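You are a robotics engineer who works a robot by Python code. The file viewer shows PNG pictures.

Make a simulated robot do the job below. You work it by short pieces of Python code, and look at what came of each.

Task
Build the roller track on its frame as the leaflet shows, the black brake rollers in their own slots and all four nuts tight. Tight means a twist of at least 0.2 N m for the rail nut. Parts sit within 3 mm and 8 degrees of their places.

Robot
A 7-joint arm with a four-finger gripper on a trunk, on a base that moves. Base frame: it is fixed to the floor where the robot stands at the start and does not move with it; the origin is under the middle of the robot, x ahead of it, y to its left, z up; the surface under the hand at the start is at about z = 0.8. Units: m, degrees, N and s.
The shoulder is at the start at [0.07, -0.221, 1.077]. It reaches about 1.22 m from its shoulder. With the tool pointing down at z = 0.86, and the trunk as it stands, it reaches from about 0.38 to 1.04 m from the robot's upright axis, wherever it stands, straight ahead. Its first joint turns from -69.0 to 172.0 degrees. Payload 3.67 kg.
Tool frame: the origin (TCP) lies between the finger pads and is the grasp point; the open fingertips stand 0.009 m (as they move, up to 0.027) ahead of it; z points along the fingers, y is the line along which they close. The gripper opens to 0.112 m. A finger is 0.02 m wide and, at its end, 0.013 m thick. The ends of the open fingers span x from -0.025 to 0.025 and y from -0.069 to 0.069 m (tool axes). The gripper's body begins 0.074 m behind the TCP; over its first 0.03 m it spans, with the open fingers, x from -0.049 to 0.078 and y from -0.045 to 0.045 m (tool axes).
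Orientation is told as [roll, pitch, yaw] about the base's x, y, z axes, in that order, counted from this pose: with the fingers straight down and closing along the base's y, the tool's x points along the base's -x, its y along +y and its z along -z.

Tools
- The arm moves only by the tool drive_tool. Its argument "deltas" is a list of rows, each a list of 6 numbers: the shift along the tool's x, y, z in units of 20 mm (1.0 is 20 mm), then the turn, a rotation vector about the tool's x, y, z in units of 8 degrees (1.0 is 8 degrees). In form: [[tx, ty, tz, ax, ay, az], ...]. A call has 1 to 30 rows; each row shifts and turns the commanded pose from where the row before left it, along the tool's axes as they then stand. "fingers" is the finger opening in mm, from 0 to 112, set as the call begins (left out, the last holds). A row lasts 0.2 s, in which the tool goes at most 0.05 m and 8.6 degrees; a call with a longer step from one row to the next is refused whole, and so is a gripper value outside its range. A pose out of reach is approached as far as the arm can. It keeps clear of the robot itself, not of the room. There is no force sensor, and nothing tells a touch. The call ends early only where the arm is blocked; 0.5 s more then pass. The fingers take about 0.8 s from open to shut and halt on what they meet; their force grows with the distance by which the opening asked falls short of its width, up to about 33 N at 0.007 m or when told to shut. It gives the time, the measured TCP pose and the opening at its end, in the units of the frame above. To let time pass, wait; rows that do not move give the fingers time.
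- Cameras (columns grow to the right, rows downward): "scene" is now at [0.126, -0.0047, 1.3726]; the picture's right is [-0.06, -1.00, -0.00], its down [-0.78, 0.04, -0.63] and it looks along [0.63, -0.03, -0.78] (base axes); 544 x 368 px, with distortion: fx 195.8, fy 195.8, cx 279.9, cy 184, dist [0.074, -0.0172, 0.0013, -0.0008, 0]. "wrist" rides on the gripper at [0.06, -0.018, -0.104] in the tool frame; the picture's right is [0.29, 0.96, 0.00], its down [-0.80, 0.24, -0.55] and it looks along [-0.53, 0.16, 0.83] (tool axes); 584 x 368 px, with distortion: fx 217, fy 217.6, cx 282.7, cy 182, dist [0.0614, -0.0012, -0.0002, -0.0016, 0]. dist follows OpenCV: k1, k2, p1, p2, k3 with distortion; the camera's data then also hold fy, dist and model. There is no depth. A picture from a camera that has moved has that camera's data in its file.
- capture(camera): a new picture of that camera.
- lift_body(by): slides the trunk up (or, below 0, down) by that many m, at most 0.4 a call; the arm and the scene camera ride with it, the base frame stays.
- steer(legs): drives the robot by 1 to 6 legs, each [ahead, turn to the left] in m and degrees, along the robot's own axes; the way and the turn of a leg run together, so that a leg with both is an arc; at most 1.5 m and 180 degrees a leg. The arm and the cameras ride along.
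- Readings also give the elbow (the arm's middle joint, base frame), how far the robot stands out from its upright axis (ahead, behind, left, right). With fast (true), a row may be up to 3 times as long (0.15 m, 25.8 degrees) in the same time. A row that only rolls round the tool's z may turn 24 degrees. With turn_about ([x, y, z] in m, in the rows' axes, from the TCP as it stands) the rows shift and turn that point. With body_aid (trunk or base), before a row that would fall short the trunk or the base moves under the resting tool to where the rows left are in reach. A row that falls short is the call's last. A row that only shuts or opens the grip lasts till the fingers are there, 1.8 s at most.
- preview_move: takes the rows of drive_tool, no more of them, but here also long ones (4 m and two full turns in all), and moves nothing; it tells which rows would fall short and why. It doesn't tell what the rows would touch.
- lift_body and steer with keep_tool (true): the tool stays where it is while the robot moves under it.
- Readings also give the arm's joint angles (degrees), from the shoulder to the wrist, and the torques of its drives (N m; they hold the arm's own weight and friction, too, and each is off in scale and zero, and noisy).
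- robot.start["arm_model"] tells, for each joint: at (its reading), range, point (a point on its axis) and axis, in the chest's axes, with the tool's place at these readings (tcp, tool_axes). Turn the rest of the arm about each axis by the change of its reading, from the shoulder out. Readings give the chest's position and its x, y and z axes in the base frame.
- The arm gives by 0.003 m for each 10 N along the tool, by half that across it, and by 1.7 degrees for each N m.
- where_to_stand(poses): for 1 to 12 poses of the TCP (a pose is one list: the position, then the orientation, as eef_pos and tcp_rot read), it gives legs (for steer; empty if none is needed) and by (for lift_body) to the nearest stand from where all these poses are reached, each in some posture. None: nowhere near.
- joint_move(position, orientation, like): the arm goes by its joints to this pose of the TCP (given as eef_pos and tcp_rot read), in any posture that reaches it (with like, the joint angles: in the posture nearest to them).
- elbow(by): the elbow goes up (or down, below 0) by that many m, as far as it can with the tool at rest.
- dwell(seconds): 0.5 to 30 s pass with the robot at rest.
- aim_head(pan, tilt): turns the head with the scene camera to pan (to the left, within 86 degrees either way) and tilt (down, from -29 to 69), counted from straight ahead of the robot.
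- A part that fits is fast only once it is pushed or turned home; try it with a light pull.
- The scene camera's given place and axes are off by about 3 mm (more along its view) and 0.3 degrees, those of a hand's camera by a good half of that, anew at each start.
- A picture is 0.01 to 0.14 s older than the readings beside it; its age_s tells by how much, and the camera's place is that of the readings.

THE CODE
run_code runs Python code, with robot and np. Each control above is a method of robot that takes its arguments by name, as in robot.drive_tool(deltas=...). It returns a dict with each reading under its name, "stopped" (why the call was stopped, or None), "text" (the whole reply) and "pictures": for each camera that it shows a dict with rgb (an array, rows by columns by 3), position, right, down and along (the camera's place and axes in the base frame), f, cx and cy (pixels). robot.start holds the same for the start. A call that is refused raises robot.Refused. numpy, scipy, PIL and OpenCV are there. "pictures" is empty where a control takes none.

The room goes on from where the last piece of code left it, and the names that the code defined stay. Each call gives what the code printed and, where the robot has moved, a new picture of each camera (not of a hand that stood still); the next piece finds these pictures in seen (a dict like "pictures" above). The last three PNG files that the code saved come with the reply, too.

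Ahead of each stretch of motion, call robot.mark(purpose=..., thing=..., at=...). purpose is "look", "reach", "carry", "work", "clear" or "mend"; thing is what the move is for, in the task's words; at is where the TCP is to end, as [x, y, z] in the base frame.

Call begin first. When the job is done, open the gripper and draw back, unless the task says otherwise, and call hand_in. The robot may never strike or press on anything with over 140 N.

Request:
begin()

```text
The code runs in /workdir/runs/start0.
clock: 0.0
eef_pos: [0.582, -0.4048, 1.0791]
tcp_rot: [0.1, -0.1, 0.1]
opening: 0.112
joint angles: [169.5, 8.3, -16.2, 116.7, -6.4, -51.0, -13.6]
joint torques: [23.23, -10.27, 2.26, -12.58, -0.05, -0.25, -0.09]
elbow: [0.1964, -0.3061, 1.5765]
trunk travel left (down, up): [-0.525, 0.315]
robot x, y, heading: [0.003, -0.0012, 0.3]
stands out: [0.645, 0.28, 0.3, 0.483]
chest position: [-0.0002, 0.0, 1.0779]
chest axes: [[1.0, 0.0, -0.0001], [0.0, 1.0, 0.0004], [0.0001, -0.0004, 1.0]]
head pan, tilt: [-3.2, 51.1]
at 0 s; pictures: scene, wrist
```

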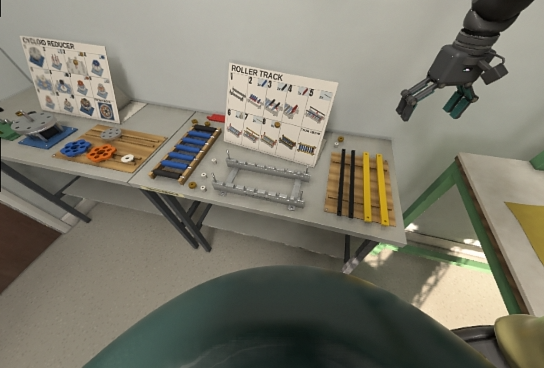

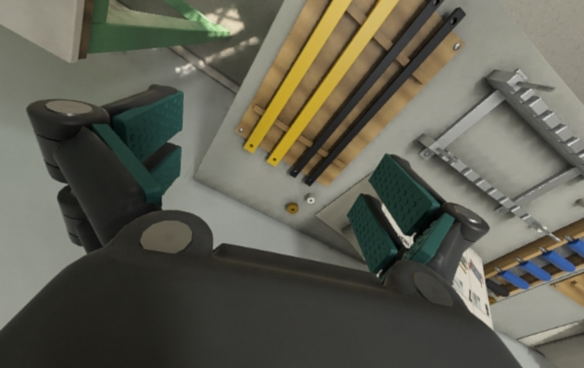

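```python
import cv2, json
from PIL import Image
print(robot.start.keys())
print(robot.start['arm_model'])
for k,v in robot.start['pictures'].items():
    print(k,{a:(b if a!='rgb' else b.shape) for a,b in v.items()})
def crop(p,x0,y0,x1,y1,s,name):
    im=p['rgb'] if isinstance(p,dict) else p
    c=im[y0:y1,x0:x1]
    c=cv2.resize(c,None,fx=s,fy=s,interpolation=cv2.INTER_CUBIC)
    Image.fromarray(c).save(name)
S0=robot.start['pictures']['scene'];W0=robot.start['pictures']['wrist']
crop(S0,215,55,350,175,8,'a.png')
crop(S0,140,100,410,240,5,'b.png')
crop(W0,0,0,584,368,2,'c.png')
```

```text
dict_keys(['stopped', 'text', 'clock', 'eef_pos', 'tcp_rot', 'opening', 'joint angles', 'joint torques', 'elbow', 'trunk travel left (down, up)', 'robot x, y, heading', 'stands out', 'chest position', 'chest axes', 'head pan, tilt', 'pictures', 'arm_model'])
{'at': [169.5, 8.35, -16.25, 116.69, -6.38, -51.0, -13.56], 'range': [[-66.0, 170.0], [-23.0, 147.0], [-147.0, 147.0], [2.0, 144.0], [-164.0, 164.0], [-115.0, 115.0], [-172.0, 172.0]], 'point': [[0.0699, -0.1358, 0.0001], [0.0699, -0.2211, 0.0002], [0.098, -0.2437, 0.152], [0.1978, -0.3065, 0.4983], [0.3351, -0.3438, 0.4299], [0.5819, -0.4033, 0.2247], [0.5819, -0.4033, 0.1697]], 'axis': [[0.0, -1.0, 0.0004], [0.9833, -0.0001, -0.182], [0.1801, -0.1448, 0.9729], [0.3005, 0.9499, 0.0858], [0.7559, -0.1823, -0.6288], [-0.234, -0.9722, 0.0006], [0.0005, -0.0008, -1.0]], 'slides': [False, False, False, False, False, False, False], 'tcp': [0.582, -0.4035, 0.0032], 'tool_axes': [[-1.0, -0.0005, -0.0005], [-0.0005, 1.0, -0.0008], [0.0005, -0.0008, -1.0]]}
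scene {'position': array([ 0.126 , -0.0047,  1.3726]), 'right': array([-5.590e-02, -9.984e-01, -4.000e-04]), 'down': array([-0.7772,  0.0437, -0.6277]), 'along': array([ 0.6268, -0.0348, -0.7784]), 'f': 195.8, 'cx': 279.9, 'cy': 184.0, 'fy': 195.8, 'dist': array([ 0.074 , -0.0172,  0.0013, -0.0008,  0.    ]), 'model': 'radial', 'age_s': 0.036, 'rgb': (368, 544, 3)}
wrist {'position': array([ 0.523 , -0.4211,  1.1824]), 'right': array([-2.888e-01,  9.574e-01, -7.000e-04]), 'down': array([0.7965, 0.2407, 0.5546]), 'along': array([ 0.5312,  0.1596, -0.8322]), 'f': 217.0, 'cx': 282.7, 'cy': 182.0, 'fy': 217.6, 'dist': array([ 0.0614, -0.0012, -0.0002, -0.0016,  0.    ]), 'model': 'radial', 'age_s': 0.02, 'rgb': (368, 584, 3)}
at 0 s; pictures: a.png, b.png, c.png
```

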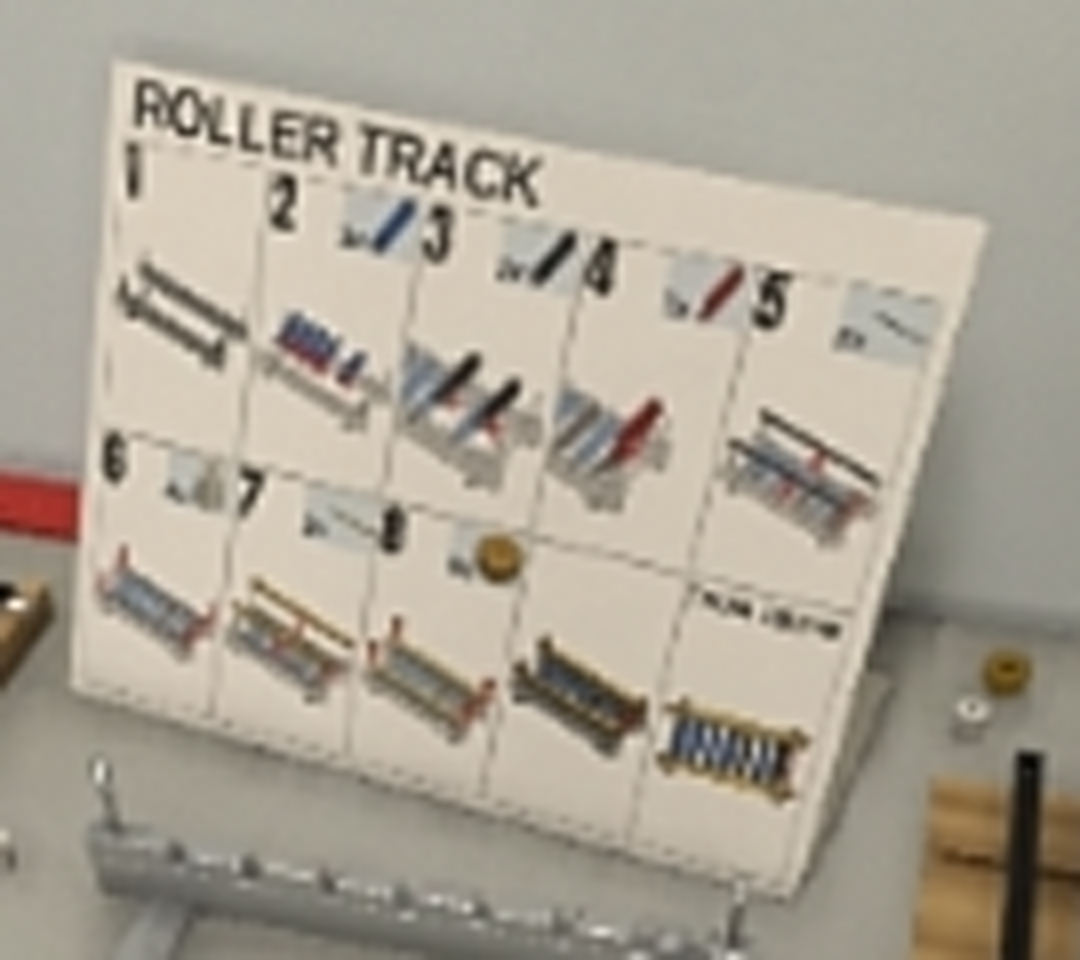

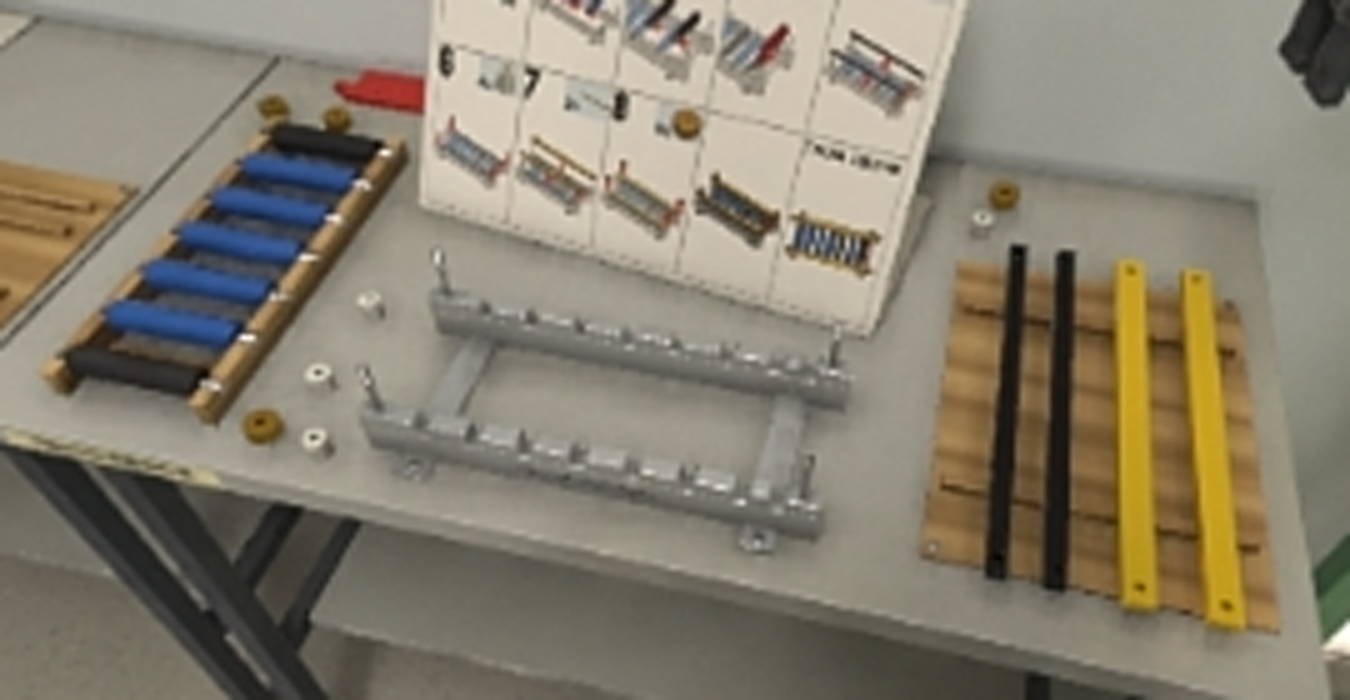

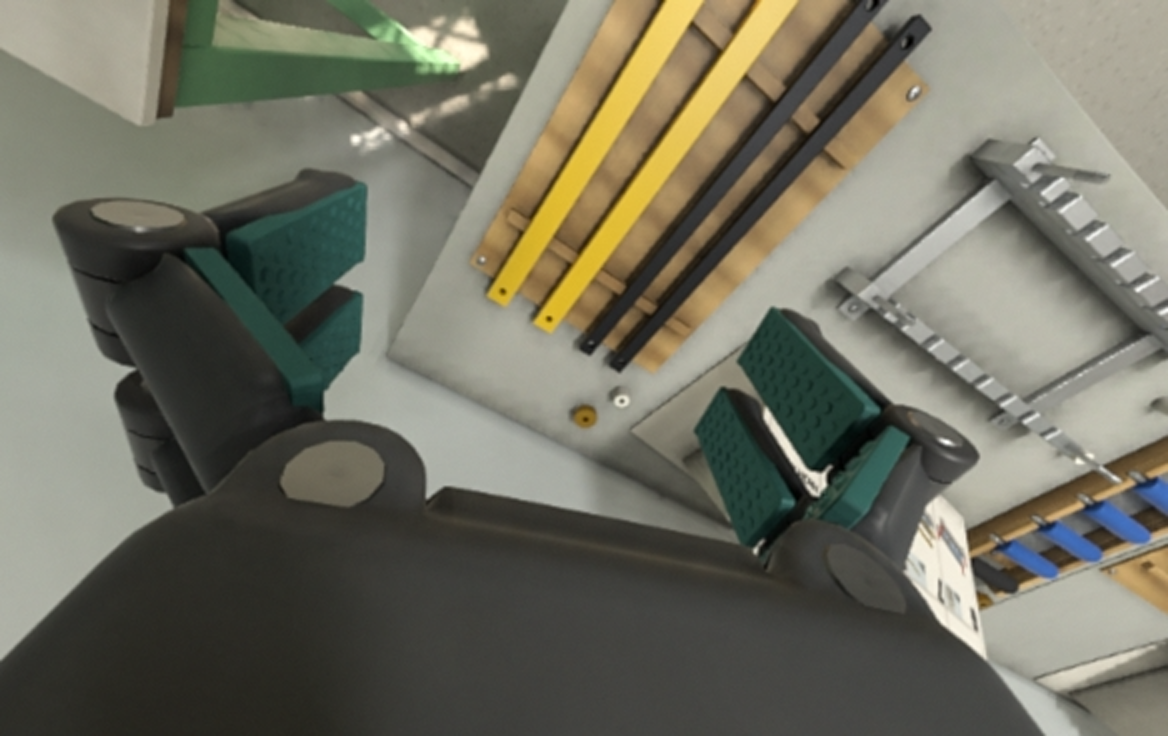

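```python
from scipy.spatial.transform import Rotation as Rot
def K(p): return np.array([[p['f'],0,p['cx']],[0,p.get('fy',p['f']),p['cy']],[0,0,1.]])
def camR(p):
    R=np.array([p['right'],p['down'],p['along']],float).T
    u,s,vt=np.linalg.svd(R); return u@vt
def ray(p,u,v):
    x=cv2.undistortPointsIter(np.array([[[u,v]]],float),K(p),np.array(p['dist'],float),None,None,(cv2.TERM_CRITERIA_COUNT|cv2.TERM_CRITERIA_EPS,100,1e-9))[0,0]
    d=camR(p)@np.array([x[0],x[1],1.]); return d/np.linalg.norm(d)
def onz(p,u,v,z):
    d=ray(p,u,v); o=np.array(p['position']); return o+d*(z-o[2])/d[2]
def proj(p,X):
    X=np.atleast_2d(np.array(X,float)); c=(X-p['position'])@camR(p)
    uv,_=cv2.projectPoints(c.reshape(-1,1,3),np.zeros(3),np.zeros(3),K(p),np.array(p['dist'],float)); return uv.reshape(-1,2)
def tri(obs):
    A=np.zeros((3,3));b=np.zeros(3)
    for p,u,v in obs:
        d=ray(p,u,v);M=np.eye(3)-np.outer(d,d);A+=M;b+=M@p['position']
    X=np.linalg.solve(A,b)
    return X,[np.round(proj(p,X)[0]-[u,v],2) for p,u,v in obs]
def ortho(p,x0,x1,y0,y1,z,res=0.001):
    # picture: up=+x, left=+y
    xs=np.arange(x1,x0,-res);ys=np.arange(y1,y0,-res)
    XX,YY=np.meshgrid(xs,ys,indexing='ij')
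    P=np.stack([XX.ravel(),YY.ravel(),np.full(XX.size,z)],1)
    uv=proj(p,P).reshape(XX.shape+(2,)).astype(np.float32)
    return cv2.remap(p['rgb'],uv[...,0],uv[...,1],cv2.INTER_CUBIC)
def cp(x0,y0,s,u,v): return (x0+(u+.5)/s-.5,y0+(v+.5)/s-.5)
np.set_printoptions(precision=4,suppress=True,linewidth=160)
# triangulate
print('nut far right',tri([(S0,*cp(140,100,5,1004,194)),(W0,*cp(0,0,2,584,416))]))
print('spacer far right',tri([(S0,*cp(140,100,5,982,217)),(W0,*cp(0,0,2,621,399))]))
print('yellow hole',tri([(S0,*cp(140,100,5,1131,269)),(W0,*cp(0,0,2,549,319))]))
print('yellow hole',tri([(S0,*cp(140,100,5,1196,279)),(W0,*cp(0,0,2,502,291))]))
print('board screw',tri([(S0,*cp(140,100,5,932,548)),(W0,*cp(0,0,2,913,93))]))
print('table corner',tri([(S0,*cp(140,100,5,1256,200)),(W0,*cp(0,0,2,388,354))]))
print('stud near right top',tri([(S0,*cp(140,100,5,811,457)),(W0,*cp(0,0,2,1108,177))]))
o=ortho(S0,0.3,1.1,-0.6,0.7,0.8,0.001)
Image.fromarray(o).save('a.png')
```

```text
nut far right (array([ 0.8162, -0.312 ,  0.8173]), [array([0.08, 0.2 ]), array([0.06, 0.43])])
spacer far right (array([ 0.7794, -0.2831,  0.8225]), [array([0.15, 0.35]), array([0.13, 0.77])])
yellow hole (array([ 0.7047, -0.383 ,  0.828 ]), [array([-0.17, -0.23]), array([-0.17, -0.61])])
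yellow hole (array([ 0.6906, -0.4299,  0.8272]), [array([-0.21, -0.22]), array([-0.23, -0.64])])
board screw (array([ 0.4693, -0.1785,  0.8022]), [array([-0.39, -0.43]), array([-0.13, -1.45])])
table corner (array([ 0.7923, -0.522 ,  0.8193]), [array([-0.14, -0.17]), array([-0.16, -0.45])])
stud near right top (array([ 0.4887, -0.0923,  0.8847]), [array([-0.25, -0.39]), array([-0.15, -1.22])])
at 0 s; pictures: a.png
```

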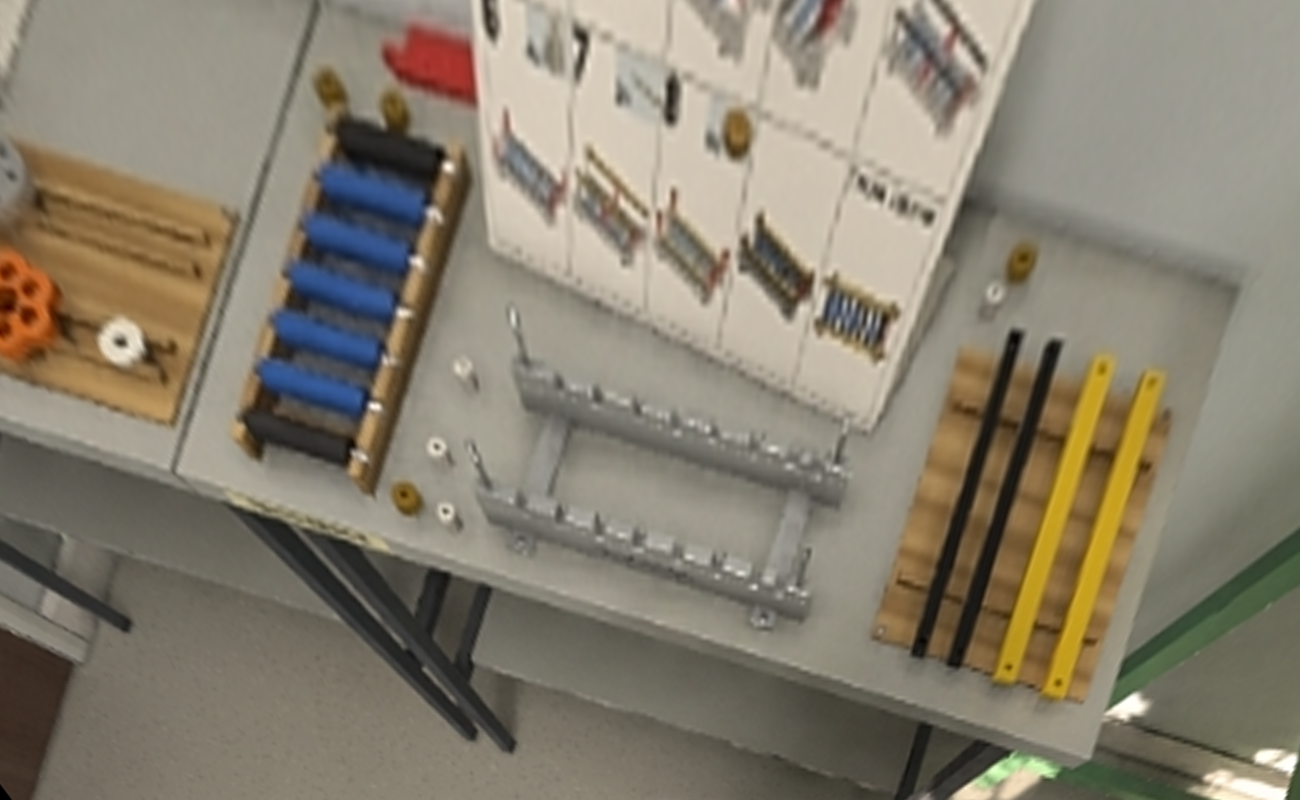

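```python
Z0=0.803
for n,(u,v) in dict(tabL=(0,430),tabR=(1310,690)).items(): print(n,onz(S0,*cp(140,100,5,u,v),Z0))
a=onz(S0,*cp(140,100,5,1131,269),0.828);b=onz(S0,*cp(140,100,5,1140,588),0.828);print(a,b,np.linalg.norm(a-b),np.degrees(np.arctan2(*(a-b)[1::-1])))
st={}
for n,(u,v) in dict(NL=(364,372),FL=(437,256),FR=(839,328),NR=(811,457)).items():
    st[n]=onz(S0,*cp(140,100,5,u,v),0.885);print(n,st[n])
for a,b in (('NL','NR'),('FL','FR'),('FL','NL'),('FR','NR')):
    d=st[a]-st[b];print(a,b,np.linalg.norm(d),np.degrees(np.arctan2(d[1],d[0])))
TH=np.radians(-17.)
def setT(th,o):
    global U,V,O,TH
    TH=th;U=np.array([np.cos(th),np.sin(th),0]);V=np.array([-np.sin(th),np.cos(th),0]);O=np.array([o[0],o[1],0.])
setT(TH,(0,0))
def T2B(t): t=np.array(t,float); return O+t[...,0:1]*U+t[...,1:2]*V+t[...,2:3]*np.array([0,0,1.])
def B2T(X): X=np.array(X,float)-O; return np.stack([X@U,X@V,X[...,2]],-1)
def orthoT(p,u0,u1,v0,v1,z,res=0.001,grid=0.05):
    xs=np.arange(u1,u0,-res);ys=np.arange(v1,v0,-res)
    XX,YY=np.meshgrid(xs,ys,indexing='ij')
    P=T2B(np.stack([XX.ravel(),YY.ravel(),np.full(XX.size,z)],1))
    uv=proj(p,P).reshape(XX.shape+(2,)).astype(np.float32)
    c=(P-p['position'])@camR(p)
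    bad=((c[:,2]<=0)|(np.hypot(c[:,0],c[:,1])>1.9*c[:,2])).reshape(XX.shape)
    uv[bad]=-10
    im=cv2.remap(p['rgb'],uv[...,0],uv[...,1],cv2.INTER_CUBIC).copy()
    if grid:
        for g in np.arange(np.ceil(u0/grid)*grid,u1,grid):
            r=int(round((u1-g)/res)); cv2.line(im,(0,r),(12,r),(255,0,0),1); cv2.putText(im,'%.3f'%g,(14,r+4),0,0.4,(255,0,0),1)
            for h in np.arange(np.ceil(v0/grid)*grid,v1,grid):
                c=int(round((v1-h)/res)); cv2.drawMarker(im,(c,r),(255,0,255),cv2.MARKER_CROSS,5,1)
        for h in np.arange(np.ceil(v0/grid)*grid,v1,grid):
            c=int(round((v1-h)/res)); cv2.line(im,(c,0),(c,12),(255,0,0),1); cv2.putText(im,'%.3f'%h,(c-18,24),0,0.4,(255,0,0),1)
    return im
def save(im,n): Image.fromarray(im).save(n)
save(orthoT(S0,0.4,1.0,-0.35,0.75,0.82,0.0008),'a.png')
for n,(u,v) in dict(BL=(72,690),BR=(795,895)).items(): print(n,B2T(onz(S0,*cp(215,55,8,u,v),Z0)))
for n,(u,v) in dict(TL=(112,58),TR=(988,222)).items():
    print(n,[B2T(onz(S0,*cp(215,55,8,u,v),z)) for z in (1.0,1.05,1.1)])
print(B2T(robot.start['eef_pos']))
```

```text
tabL [0.6062 0.4741 0.803 ]
tabR [ 0.3589 -0.3823  0.803 ]
[ 0.7033 -0.3832  0.828 ] [ 0.4174 -0.2933  0.828 ] 0.29975483903315325 -17.450772432598633
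NL [0.5737 0.1939 0.885 ]
FL [0.6862 0.1588 0.885 ]
FR [ 0.5968 -0.1262  0.885 ]
NR [ 0.4869 -0.0929  0.885 ]
NL NR 0.2996125120865832 73.16416193127037
FL FR 0.2987562197329023 72.58132326666036
FL NL 0.11784511045242986 -17.311534574757353
FR NR 0.11480206701652831 -16.88906259919386
BL [0.7501 0.4476 0.803 ]
BR [0.6886 0.0309 0.803 ]
TL [array([1.0686, 0.5113, 1.    ]), array([0.9416, 0.447 , 1.05  ]), array([0.8145, 0.3828, 1.1   ])]
TR [array([0.985 , 0.0012, 1.    ]), array([0.8692, 0.0054, 1.05  ]), array([0.7534, 0.0096, 1.1   ])]
[ 0.6749 -0.217   1.0791]
at 0 s; pictures: a.png
```

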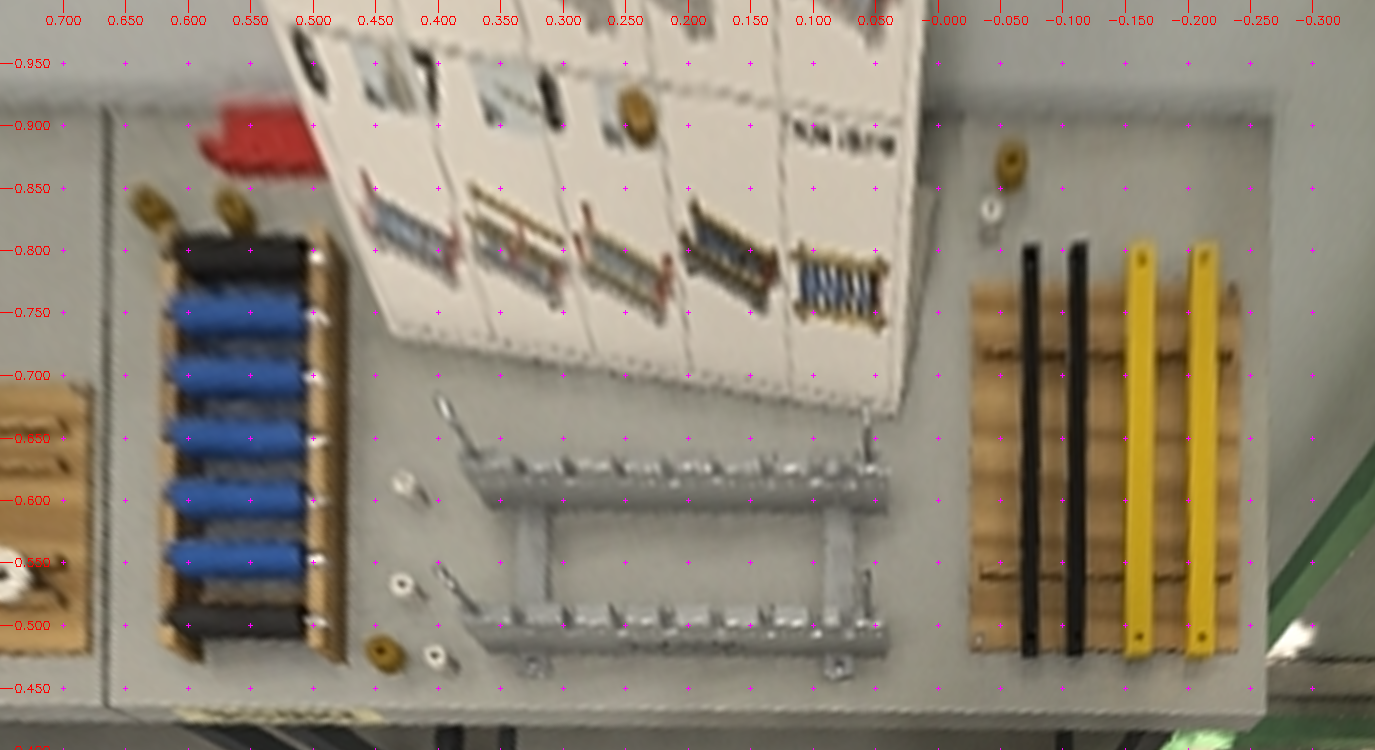

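```python
R0=np.diag([-1.,1,-1])
def rpy2R(r): return Rot.from_euler('xyz',r,degrees=True).as_matrix()@R0
def R2rpy(R): return Rot.from_matrix(R@R0.T).as_euler('xyz',degrees=True)
def RT(yaw,pitch=0,roll=0): return rpy2R([roll,pitch,yaw+np.degrees(TH)])
AM=robot.start['arm_model']
def fk(q):
    M=np.eye(4);pts=[]
    for i in range(7):
        a=np.array(AM['axis'][i]);a=a/np.linalg.norm(a);p=np.array(AM['point'][i])
        pts.append(M[:3,:3]@p+M[:3,3])
        R=Rot.from_rotvec(a*np.radians(q[i]-AM['at'][i])).as_matrix()
        E=np.eye(4);E[:3,:3]=R;E[:3,3]=p-R@p;M=M@E
    return M[:3,:3]@np.array(AM['tcp'])+M[:3,3],M[:3,:3]@np.array(AM['tool_axes']).T,np.array(pts)
def P6(t,yaw): return list(np.round(T2B(t),4))+[0,0,yaw+np.degrees(TH)]
poses=[P6((0.875,0.52,0.83),0),P6((0.875,0.52,0.95),0),P6((0.83,0.62,0.83),0),P6((0.83,0.62,0.95),0),P6((0.87,-0.06,0.83),0),P6((0.64,-0.21,0.85),0),P6((0.49,0.05,0.9),0),P6((0.49,0.05,0.9),120),P6((0.49,0.05,0.9),-120),P6((0.48,0.40,0.83),0),P6((0.78,0.54,0.85),90),P6((0.55,0.2,0.86),0)]
poses=[[float(x) for x in p] for p in poses]
r=robot.where_to_stand(poses=poses);print(r['text'])
for p in poses:
    print(np.round(B2T(p[:3]),2),robot.where_to_stand(poses=[p])['text'])
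```

```text
legs: [[0.0, 78.7], [0.3824, 0.0], [0.0, -63.7]]
by: 0.0
[0.87 0.52 0.83] legs: [[0.0, 18.4], [0.2372, 0.0], [0.0, -18.4]]
by: 0.0
[0.87 0.52 0.95] legs: [[0.0, 18.4], [0.2372, 0.0], [0.0, -18.4]]
by: 0.0
[0.83 0.62 0.83] legs: [[0.0, 33.7], [0.2704, 0.0], [0.0, -33.7]]
by: 0.0
[0.83 0.62 0.95] legs: [[0.0, 33.7], [0.2704, 0.0], [0.0, -33.7]]
by: 0.0
[ 0.87 -0.06  0.83] legs: []
by: 0.0
[ 0.64 -0.21  0.85] legs: []
by: 0.0
[0.49 0.05 0.9 ] legs: []
by: 0.0
[0.49 0.05 0.9 ] legs: []
by: 0.0
[0.49 0.05 0.9 ] legs: []
by: 0.0
[0.48 0.4  0.83] legs: []
by: 0.1
[0.78 0.54 0.85] legs: [[0.0, 45.0], [0.2121, 0.0], [0.0, -45.0]]
by: 0.0
[0.55 0.2  0.86] legs: []
by: 0.0
at 0 s; pictures: scene, wrist
```

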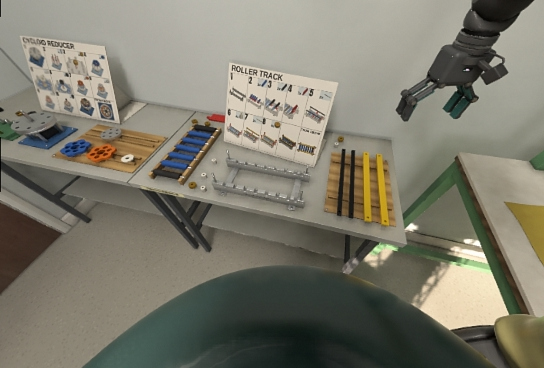

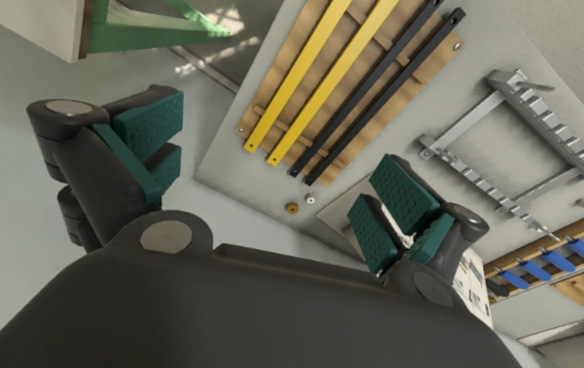

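```python
robot.mark(purpose="look",thing="floor to the left of the robot",at=[0.582,-0.405,1.079])
r=robot.aim_head(pan=60,tilt=55);print(r['text'])
```

```text
clock: 1.7
eef_pos: [0.582, -0.4047, 1.0791]
tcp_rot: [0.1, -0.1, 0.1]
opening: 0.112
joint angles: [169.5, 8.4, -16.2, 116.7, -6.4, -51.0, -13.6]
joint torques: [23.11, -10.8, 2.57, -12.29, -0.06, -0.19, -0.08]
elbow: [0.1964, -0.3061, 1.5765]
trunk travel left (down, up): [-0.525, 0.315]
robot x, y, heading: [0.003, -0.0012, 0.3]
stands out: [0.645, 0.28, 0.3, 0.483]
chest position: [-0.0002, 0.0, 1.0779]
chest axes: [[1.0, 0.0, -0.0001], [0.0, 1.0, 0.0004], [0.0001, -0.0004, 1.0]]
head pan, tilt: [60.0, 55.0]
at 2 s; pictures: scene, wrist
```

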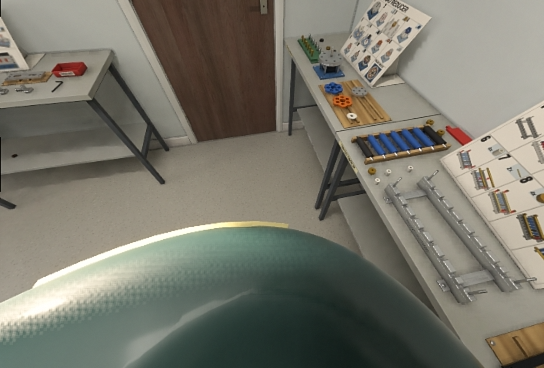

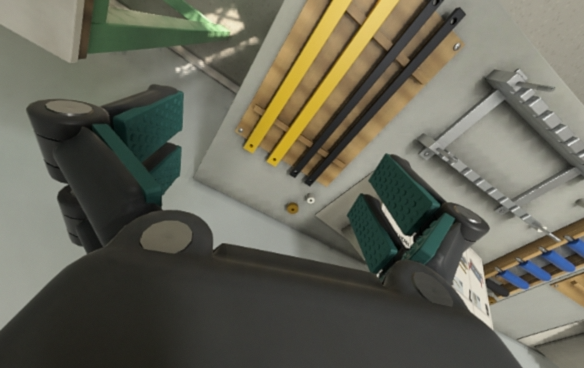

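```python
S1=seen['scene']
from scipy.optimize import least_squares
LO=np.array([r_[0] for r_ in AM['range']]);HI=np.array([r_[1] for r_ in AM['range']])
def ik(p,R,q0,w=1e-4,qref=None):
    qref=np.array(q0 if qref is None else qref)
    def f(q):
        a,b,_=fk(q); return np.r_[(a-p)*10,Rot.from_matrix(b@R.T).as_rotvec(),w*(q-qref)]
    s=least_squares(f,np.clip(q0,LO+.1,HI-.1),bounds=(LO,HI));return s.x,np.linalg.norm(s.fun[:6])
def test(ax,hd,cz=1.078):
    c=T2B([ax[0],ax[1],cz]);Rc=Rot.from_euler('z',hd+np.degrees(TH),degrees=True).as_matrix()
    for t,y in [((0.875,0.52,0.83),0),((0.83,0.62,0.83),0),((0.83,0.62,0.95),0),((0.87,-0.06,0.83),0),((0.64,-0.21,0.85),90),((0.49,0.05,0.95),0),((0.49,0.35,0.95),0),((0.48,0.44,0.83),0),((0.78,0.54,0.85),-90),((0.78,0.54,0.85),90),((0.55,0.2,0.86),0)]:
        q,e=ik(Rc.T@(T2B(t)-c),Rc.T@RT(y),[140,20,-16,100,0,-50,0])
        print(t,y,np.round(q),round(e,4))
test((-0.066,0.374),25)
save(orthoT(S1,0.4,1.0,-0.05,0.75,0.82,0.0008),'a.png')
```

```text
(0.875, 0.52, 0.83) 0 [123.  -1.  -6.  73.   7. -50.  18.] 0.0
(0.83, 0.62, 0.83) 0 [123.  -8.  -4.  73.  10. -51.  24.] 0.0
(0.83, 0.62, 0.95) 0 [131.  -8.  -4.  72.   9. -59.  24.] 0.0
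(0.87, -0.06, 0.83) 0 [136.  37. -26.  78.  -7. -48. -14.] 0.0
(0.64, -0.21, 0.85) 90 [ 170.   44.  -52.  102.  -27.  -39. -105.] 0.0001
(0.49, 0.05, 0.95) 0 [170.  10. -45. 137.   0. -29. -21.] 0.0001
(0.49, 0.35, 0.95) 0 [166.  -2.  -6. 137.   7. -29.  13.] 0.0
(0.48, 0.44, 0.83) 0 [150.  -7.   4. 134.  15. -15.  17.] 0.0
(0.78, 0.54, 0.85) -90 [129. -18. -19.  89.  35. -49.  91.] 0.0001
(0.78, 0.54, 0.85) 90 [131.  10.  12.  89. -22. -45. -48.] 0.0
(0.55, 0.2, 0.86) 0 [155.  12. -23. 134.  -1. -19.   1.] 0.0
at 2 s; pictures: a.png
```

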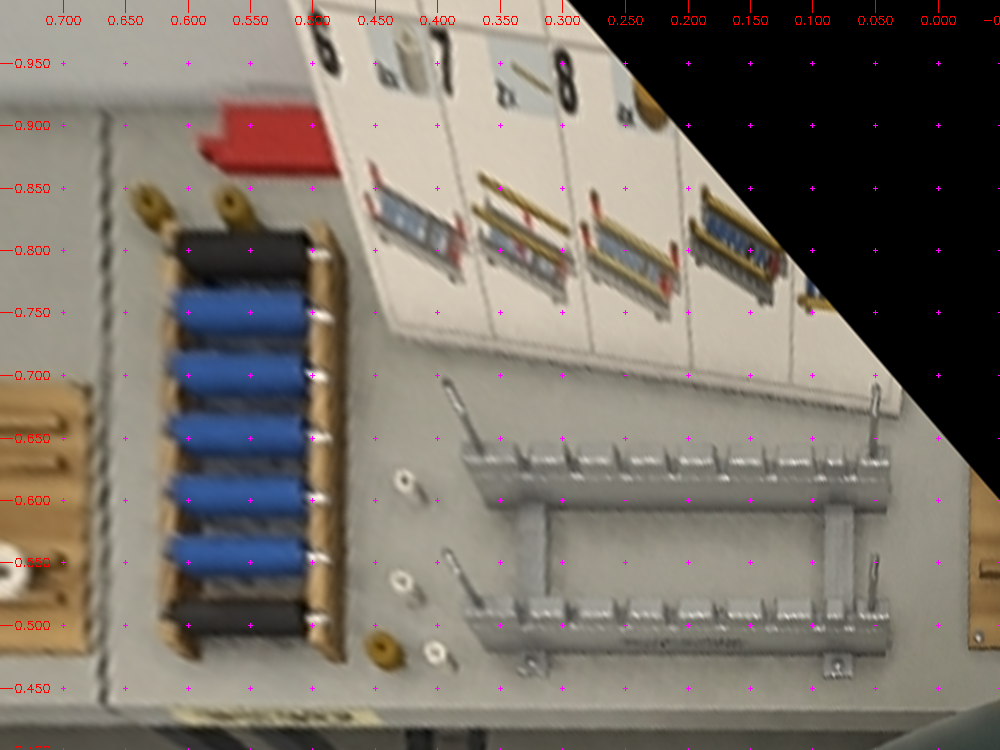

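```python
for a in [((-0.066,0.38),12,1.078),((-0.066,0.38),12,1.2),((-0.066,0.38),20,1.2)]:
    print(a);test(*a)
```

```text
((-0.066, 0.38), 12, 1.078)
(0.875, 0.52, 0.83) 0 [119. -12.  -0.  62.   7. -56.  18.] 0.0
(0.83, 0.62, 0.83) 0 [119. -19.   2.  61.   9. -57.  25.] 0.0
(0.83, 0.62, 0.95) 0 [126. -18.   3.  60.  10. -65.  24.] 0.0
(0.87, -0.06, 0.83) 0 [126.  26. -13.  71.  -5. -51. -13.] 0.0
(0.64, -0.21, 0.85) 90 [160.  48. -25.  99. -43. -46. -91.] 0.0001
(0.49, 0.05, 0.95) 0 [167.  11. -25. 133.  -9. -31.  -8.] 0.0
(0.49, 0.35, 0.95) 0 [163.  -6.   7. 131.   7. -32.  14.] 0.0
(0.48, 0.44, 0.83) 0 [149. -14.  14. 128.  14. -19.  19.] 0.0
(0.78, 0.54, 0.85) -90 [129. -23.  -6.  79.  25. -51. 100.] 0.0001
(0.78, 0.54, 0.85) 90 [126.  -3.  20.  79. -19. -50. -51.] 0.0
(0.55, 0.2, 0.86) 0 [151.   5.  -8. 128.  -0. -22.   3.] 0.0
((-0.066, 0.38), 12, 1.2)
(0.875, 0.52, 0.83) 0 [109. -13.  -2.  59.   7. -50.  19.] 0.0
(0.83, 0.62, 0.83) 0 [109. -20.  -0.  58.   9. -51.  25.] 0.0
(0.83, 0.62, 0.95) 0 [119. -19.   2.  61.   9. -57.  25.] 0.0
(0.87, -0.06, 0.83) 0 [116.  27. -10.  68.  -4. -44. -14.] 0.0
(0.64, -0.21, 0.85) 90 [147.  53. -20.  97. -46. -37. -89.] 0.0001
(0.49, 0.05, 0.95) 0 [153.  16. -24. 134.  -9. -15.  -8.] 0.0
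(0.49, 0.35, 0.95) 0 [149.  -7.   7. 132.   9. -16.  13.] 0.0
(0.48, 0.44, 0.83) 0 [134. -16.  12. 125.  15.  -7.  17.] 0.0
(0.78, 0.54, 0.85) -90 [119. -23.  -7.  77.  26. -43. 100.] 0.0001
(0.78, 0.54, 0.85) 90 [117.  -4.  18.  77. -21. -42. -50.] 0.0
(0.55, 0.2, 0.86) 0 [136.   7.  -7. 127.   1.  -9.   2.] 0.0
((-0.066, 0.38), 20, 1.2)
(0.875, 0.52, 0.83) 0 [112.  -5.  -4.  67.   8. -46.  18.] 0.0
(0.83, 0.62, 0.83) 0 [112. -12.  -2.  66.  10. -46.  24.] 0.0
(0.83, 0.62, 0.95) 0 [122. -12.  -1.  69.   9. -52.  24.] 0.0
(0.87, -0.06, 0.83) 0 [121.  36. -15.  73.  -5. -42. -14.] 0.0
(0.64, -0.21, 0.85) 90 [159.  55. -37.  99. -44. -35. -92.] 0.0001
(0.49, 0.05, 0.95) 0 [157.  20. -35. 136. -10. -13. -10.] 0.0
(0.49, 0.35, 0.95) 0 [150.  -2.  -1. 136.   9. -14.  11.] 0.0
(0.48, 0.44, 0.83) 0 [134.  -9.   7. 129.  15.  -4.  16.] 0.0001
(0.78, 0.54, 0.85) -90 [119. -20. -16.  84.  37. -42.  91.] 0.0001
(0.78, 0.54, 0.85) 90 [119.   4.  14.  84. -23. -39. -48.] 0.0
(0.55, 0.2, 0.86) 0 [138.  13. -14. 130.  -0.  -7.   1.] 0.0
at 2 s; pictures: none, as the robot has not moved
```

```python
robot.mark(purpose="reach",thing="stand in front of the roller track frame",at=[float(x) for x in T2B((0.62,0.21,1.079))])
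r=robot.steer(legs=[[0,82.6],[0.395,0],[0,-79.6]]);print(r['text'])
r=robot.aim_head(pan=-25,tilt=45);print(r['text'])
print(B2T(r['eef_pos']))
```

```text
clock: 11.1
eef_pos: [0.6567, 0.0193, 1.0796]
tcp_rot: [-0.1, 0.0, 3.2]
opening: 0.112
joint angles: [169.5, 8.4, -16.2, 116.7, -6.3, -51.0, -13.6]
joint torques: [23.05, -10.58, 2.38, -12.6, -0.1, -0.31, -0.04]
elbow: [0.2663, 0.0978, 1.5762]
trunk travel left (down, up): [-0.525, 0.315]
robot x, y, heading: [0.0537, 0.3864, 3.4]
stands out: [0.645, 0.28, 0.3, 0.482]
chest position: [0.0521, 0.3902, 1.0763]
chest axes: [[0.9985, 0.0552, -0.0002], [-0.0552, 0.9985, 0.0002], [0.0002, -0.0002, 1.0]]
head pan, tilt: [60.0, 55.0]
clock: 13.1
eef_pos: [0.657, 0.0196, 1.0795]
tcp_rot: [-0.1, 0.0, 3.3]
opening: 0.112
joint angles: [169.5, 8.4, -16.2, 116.7, -6.4, -51.0, -13.6]
joint torques: [23.48, -10.2, 2.3, -12.64, -0.07, -0.2, -0.04]
elbow: [0.2663, 0.0978, 1.5762]
trunk travel left (down, up): [-0.525, 0.315]
robot x, y, heading: [0.0537, 0.3864, 3.4]
stands out: [0.645, 0.28, 0.3, 0.483]
chest position: [0.052, 0.3899, 1.0763]
chest axes: [[0.9984, 0.0563, -0.0001], [-0.0563, 0.9984, 0.0004], [0.0001, -0.0004, 1.0]]
head pan, tilt: [-25.0, 45.1]
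[0.6226 0.2108 1.0795]
at 13 s; pictures: scene, wrist
```

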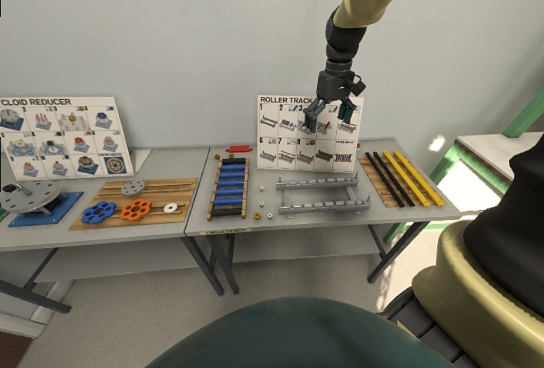

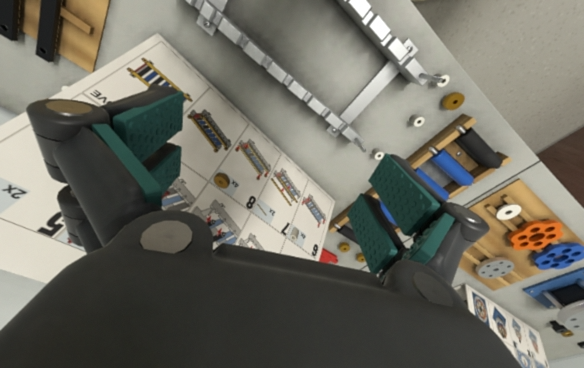

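```python
S2=seen['scene'];W2=seen['wrist'];last=r
crop(S2,200,85,450,230,5,'a.png')
BL=T2B((0.7501,0.4476,0.803));BR=T2B((0.6886,0.0309,0.803));TR=T2B((0.825,0.007,1.069))
def planeimg(p,o,ex,ey,w,h,res):
    a=np.arange(0,w,res);b=np.arange(h,0,-res);A,B=np.meshgrid(a,b)
    P=o+A.reshape(-1,1)*ex+B.reshape(-1,1)*ey
    uv=proj(p,P).reshape(A.shape+(2,)).astype(np.float32)
    return cv2.remap(p['rgb'],uv[...,0],uv[...,1],cv2.INTER_CUBIC)
ex=(BR-BL)/np.linalg.norm(BR-BL);ey=(TR-BR);ey-=ex*(ey@ex);ey/=np.linalg.norm(ey)
save(planeimg(W2,BL-0.01*ex-0.01*ey,ex,ey,0.44,0.32,0.0003),'b.png')
save(orthoT(S2,0.4,1.0,-0.35,0.75,0.82,0.0008),'c.png')
```

```text
at 13 s; pictures: a.png, b.png, c.png
```

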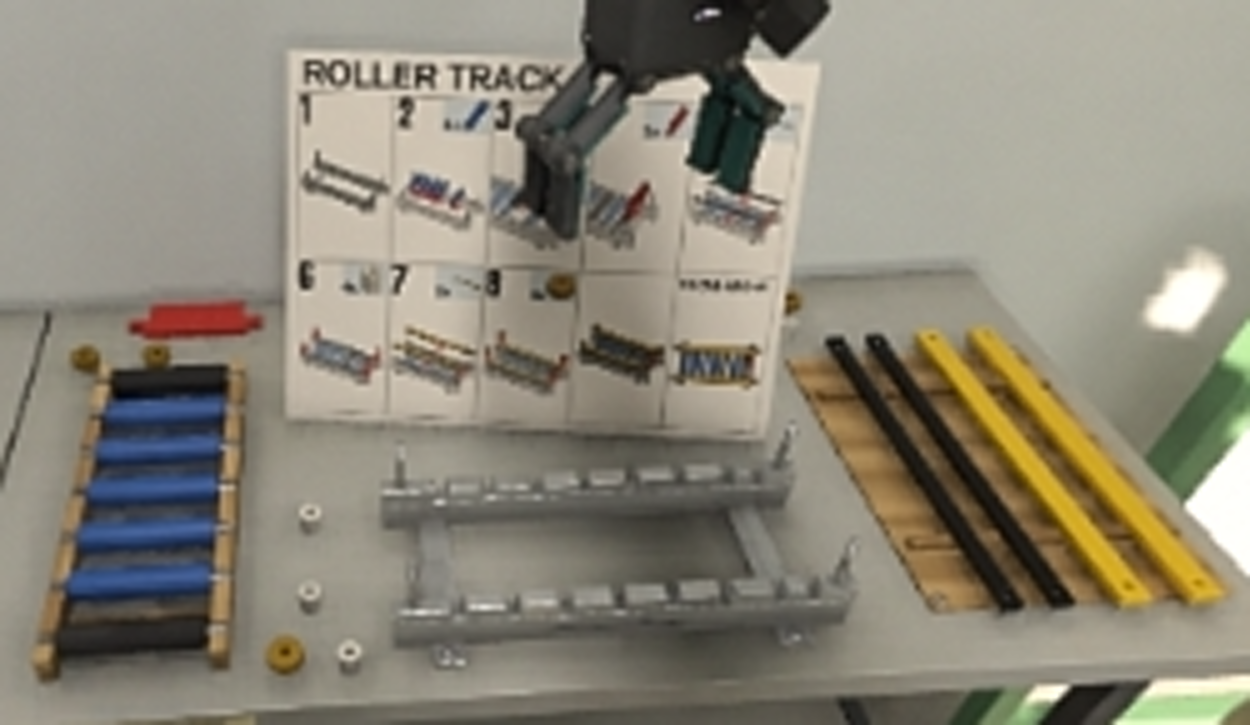

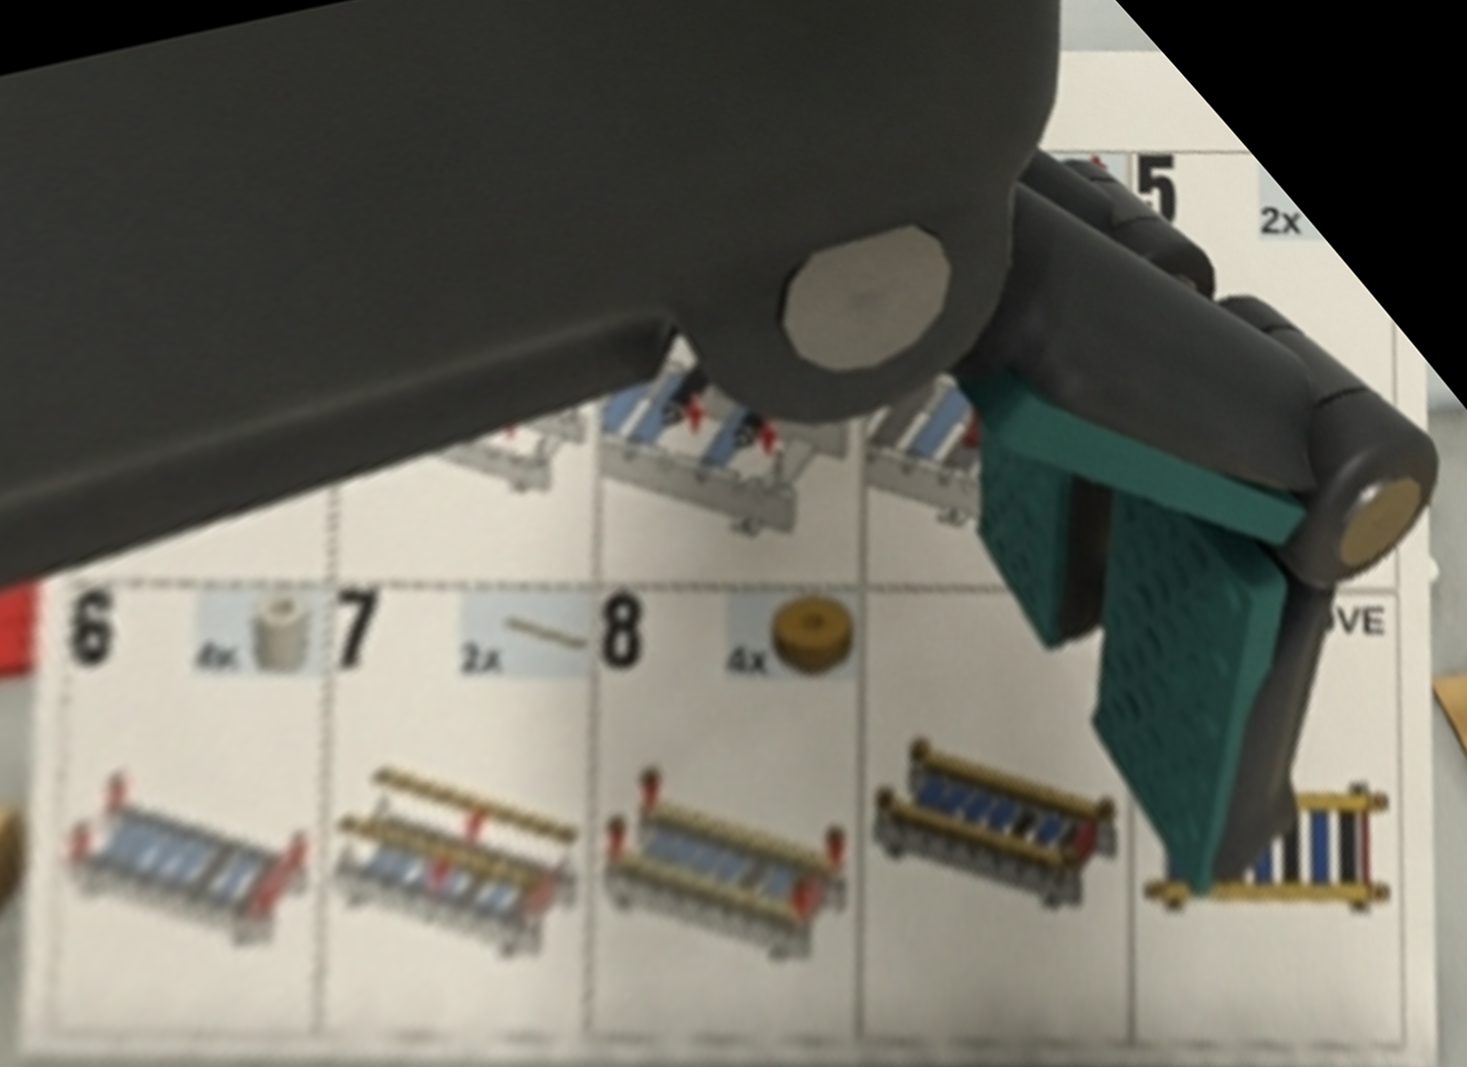

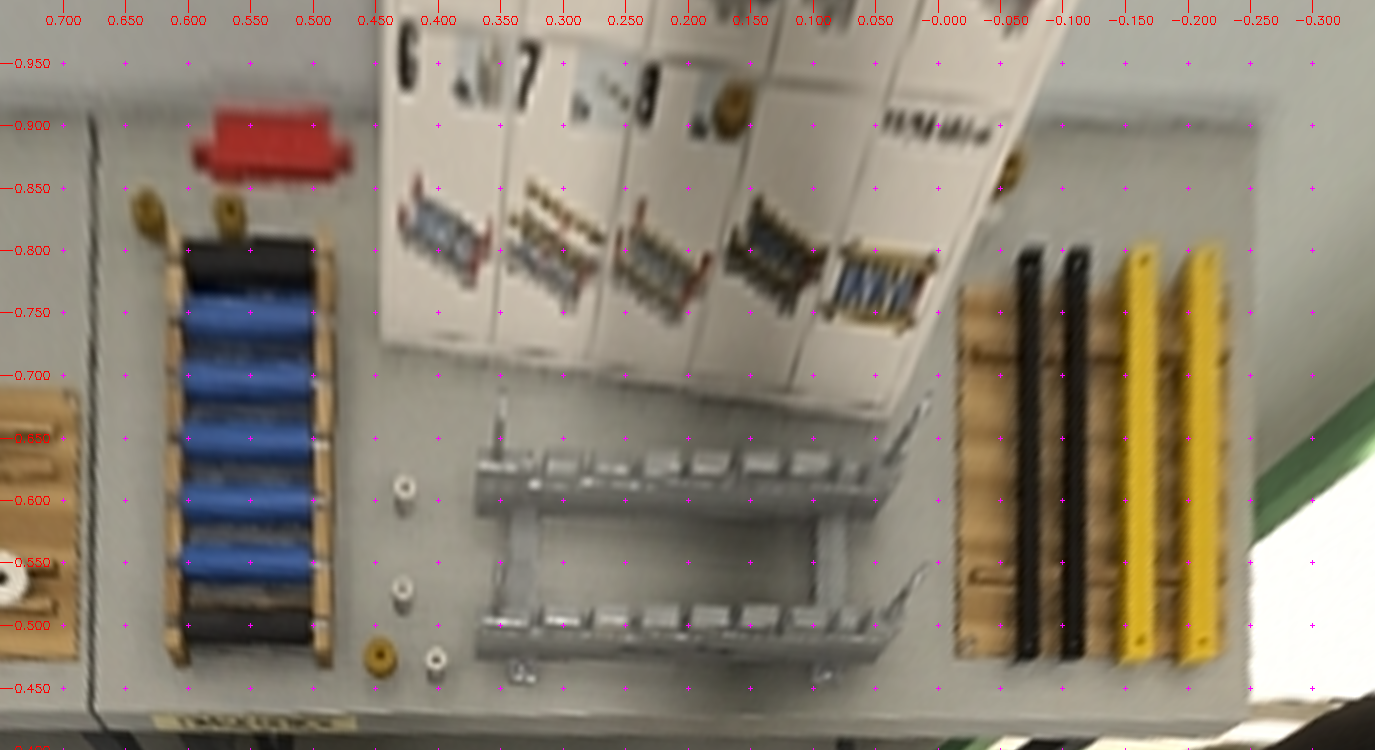

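```python
crop(W2,170,0,520,210,4,'a.png')
def cr(p,x0,y0,x1,y1,s): return cv2.resize(p['rgb'][y0:y1,x0:x1],None,fx=s,fy=s,interpolation=cv2.INTER_CUBIC)
save(np.hstack([cr(S0,190,105,235,135,10),cr(S1,435,120,480,150,10),cr(S2,215,138,260,168,10)]),'b.png')
crop(W0,400,55,584,260,5,'c.png')
```

```text
at 13 s; pictures: a.png, b.png, c.png
```

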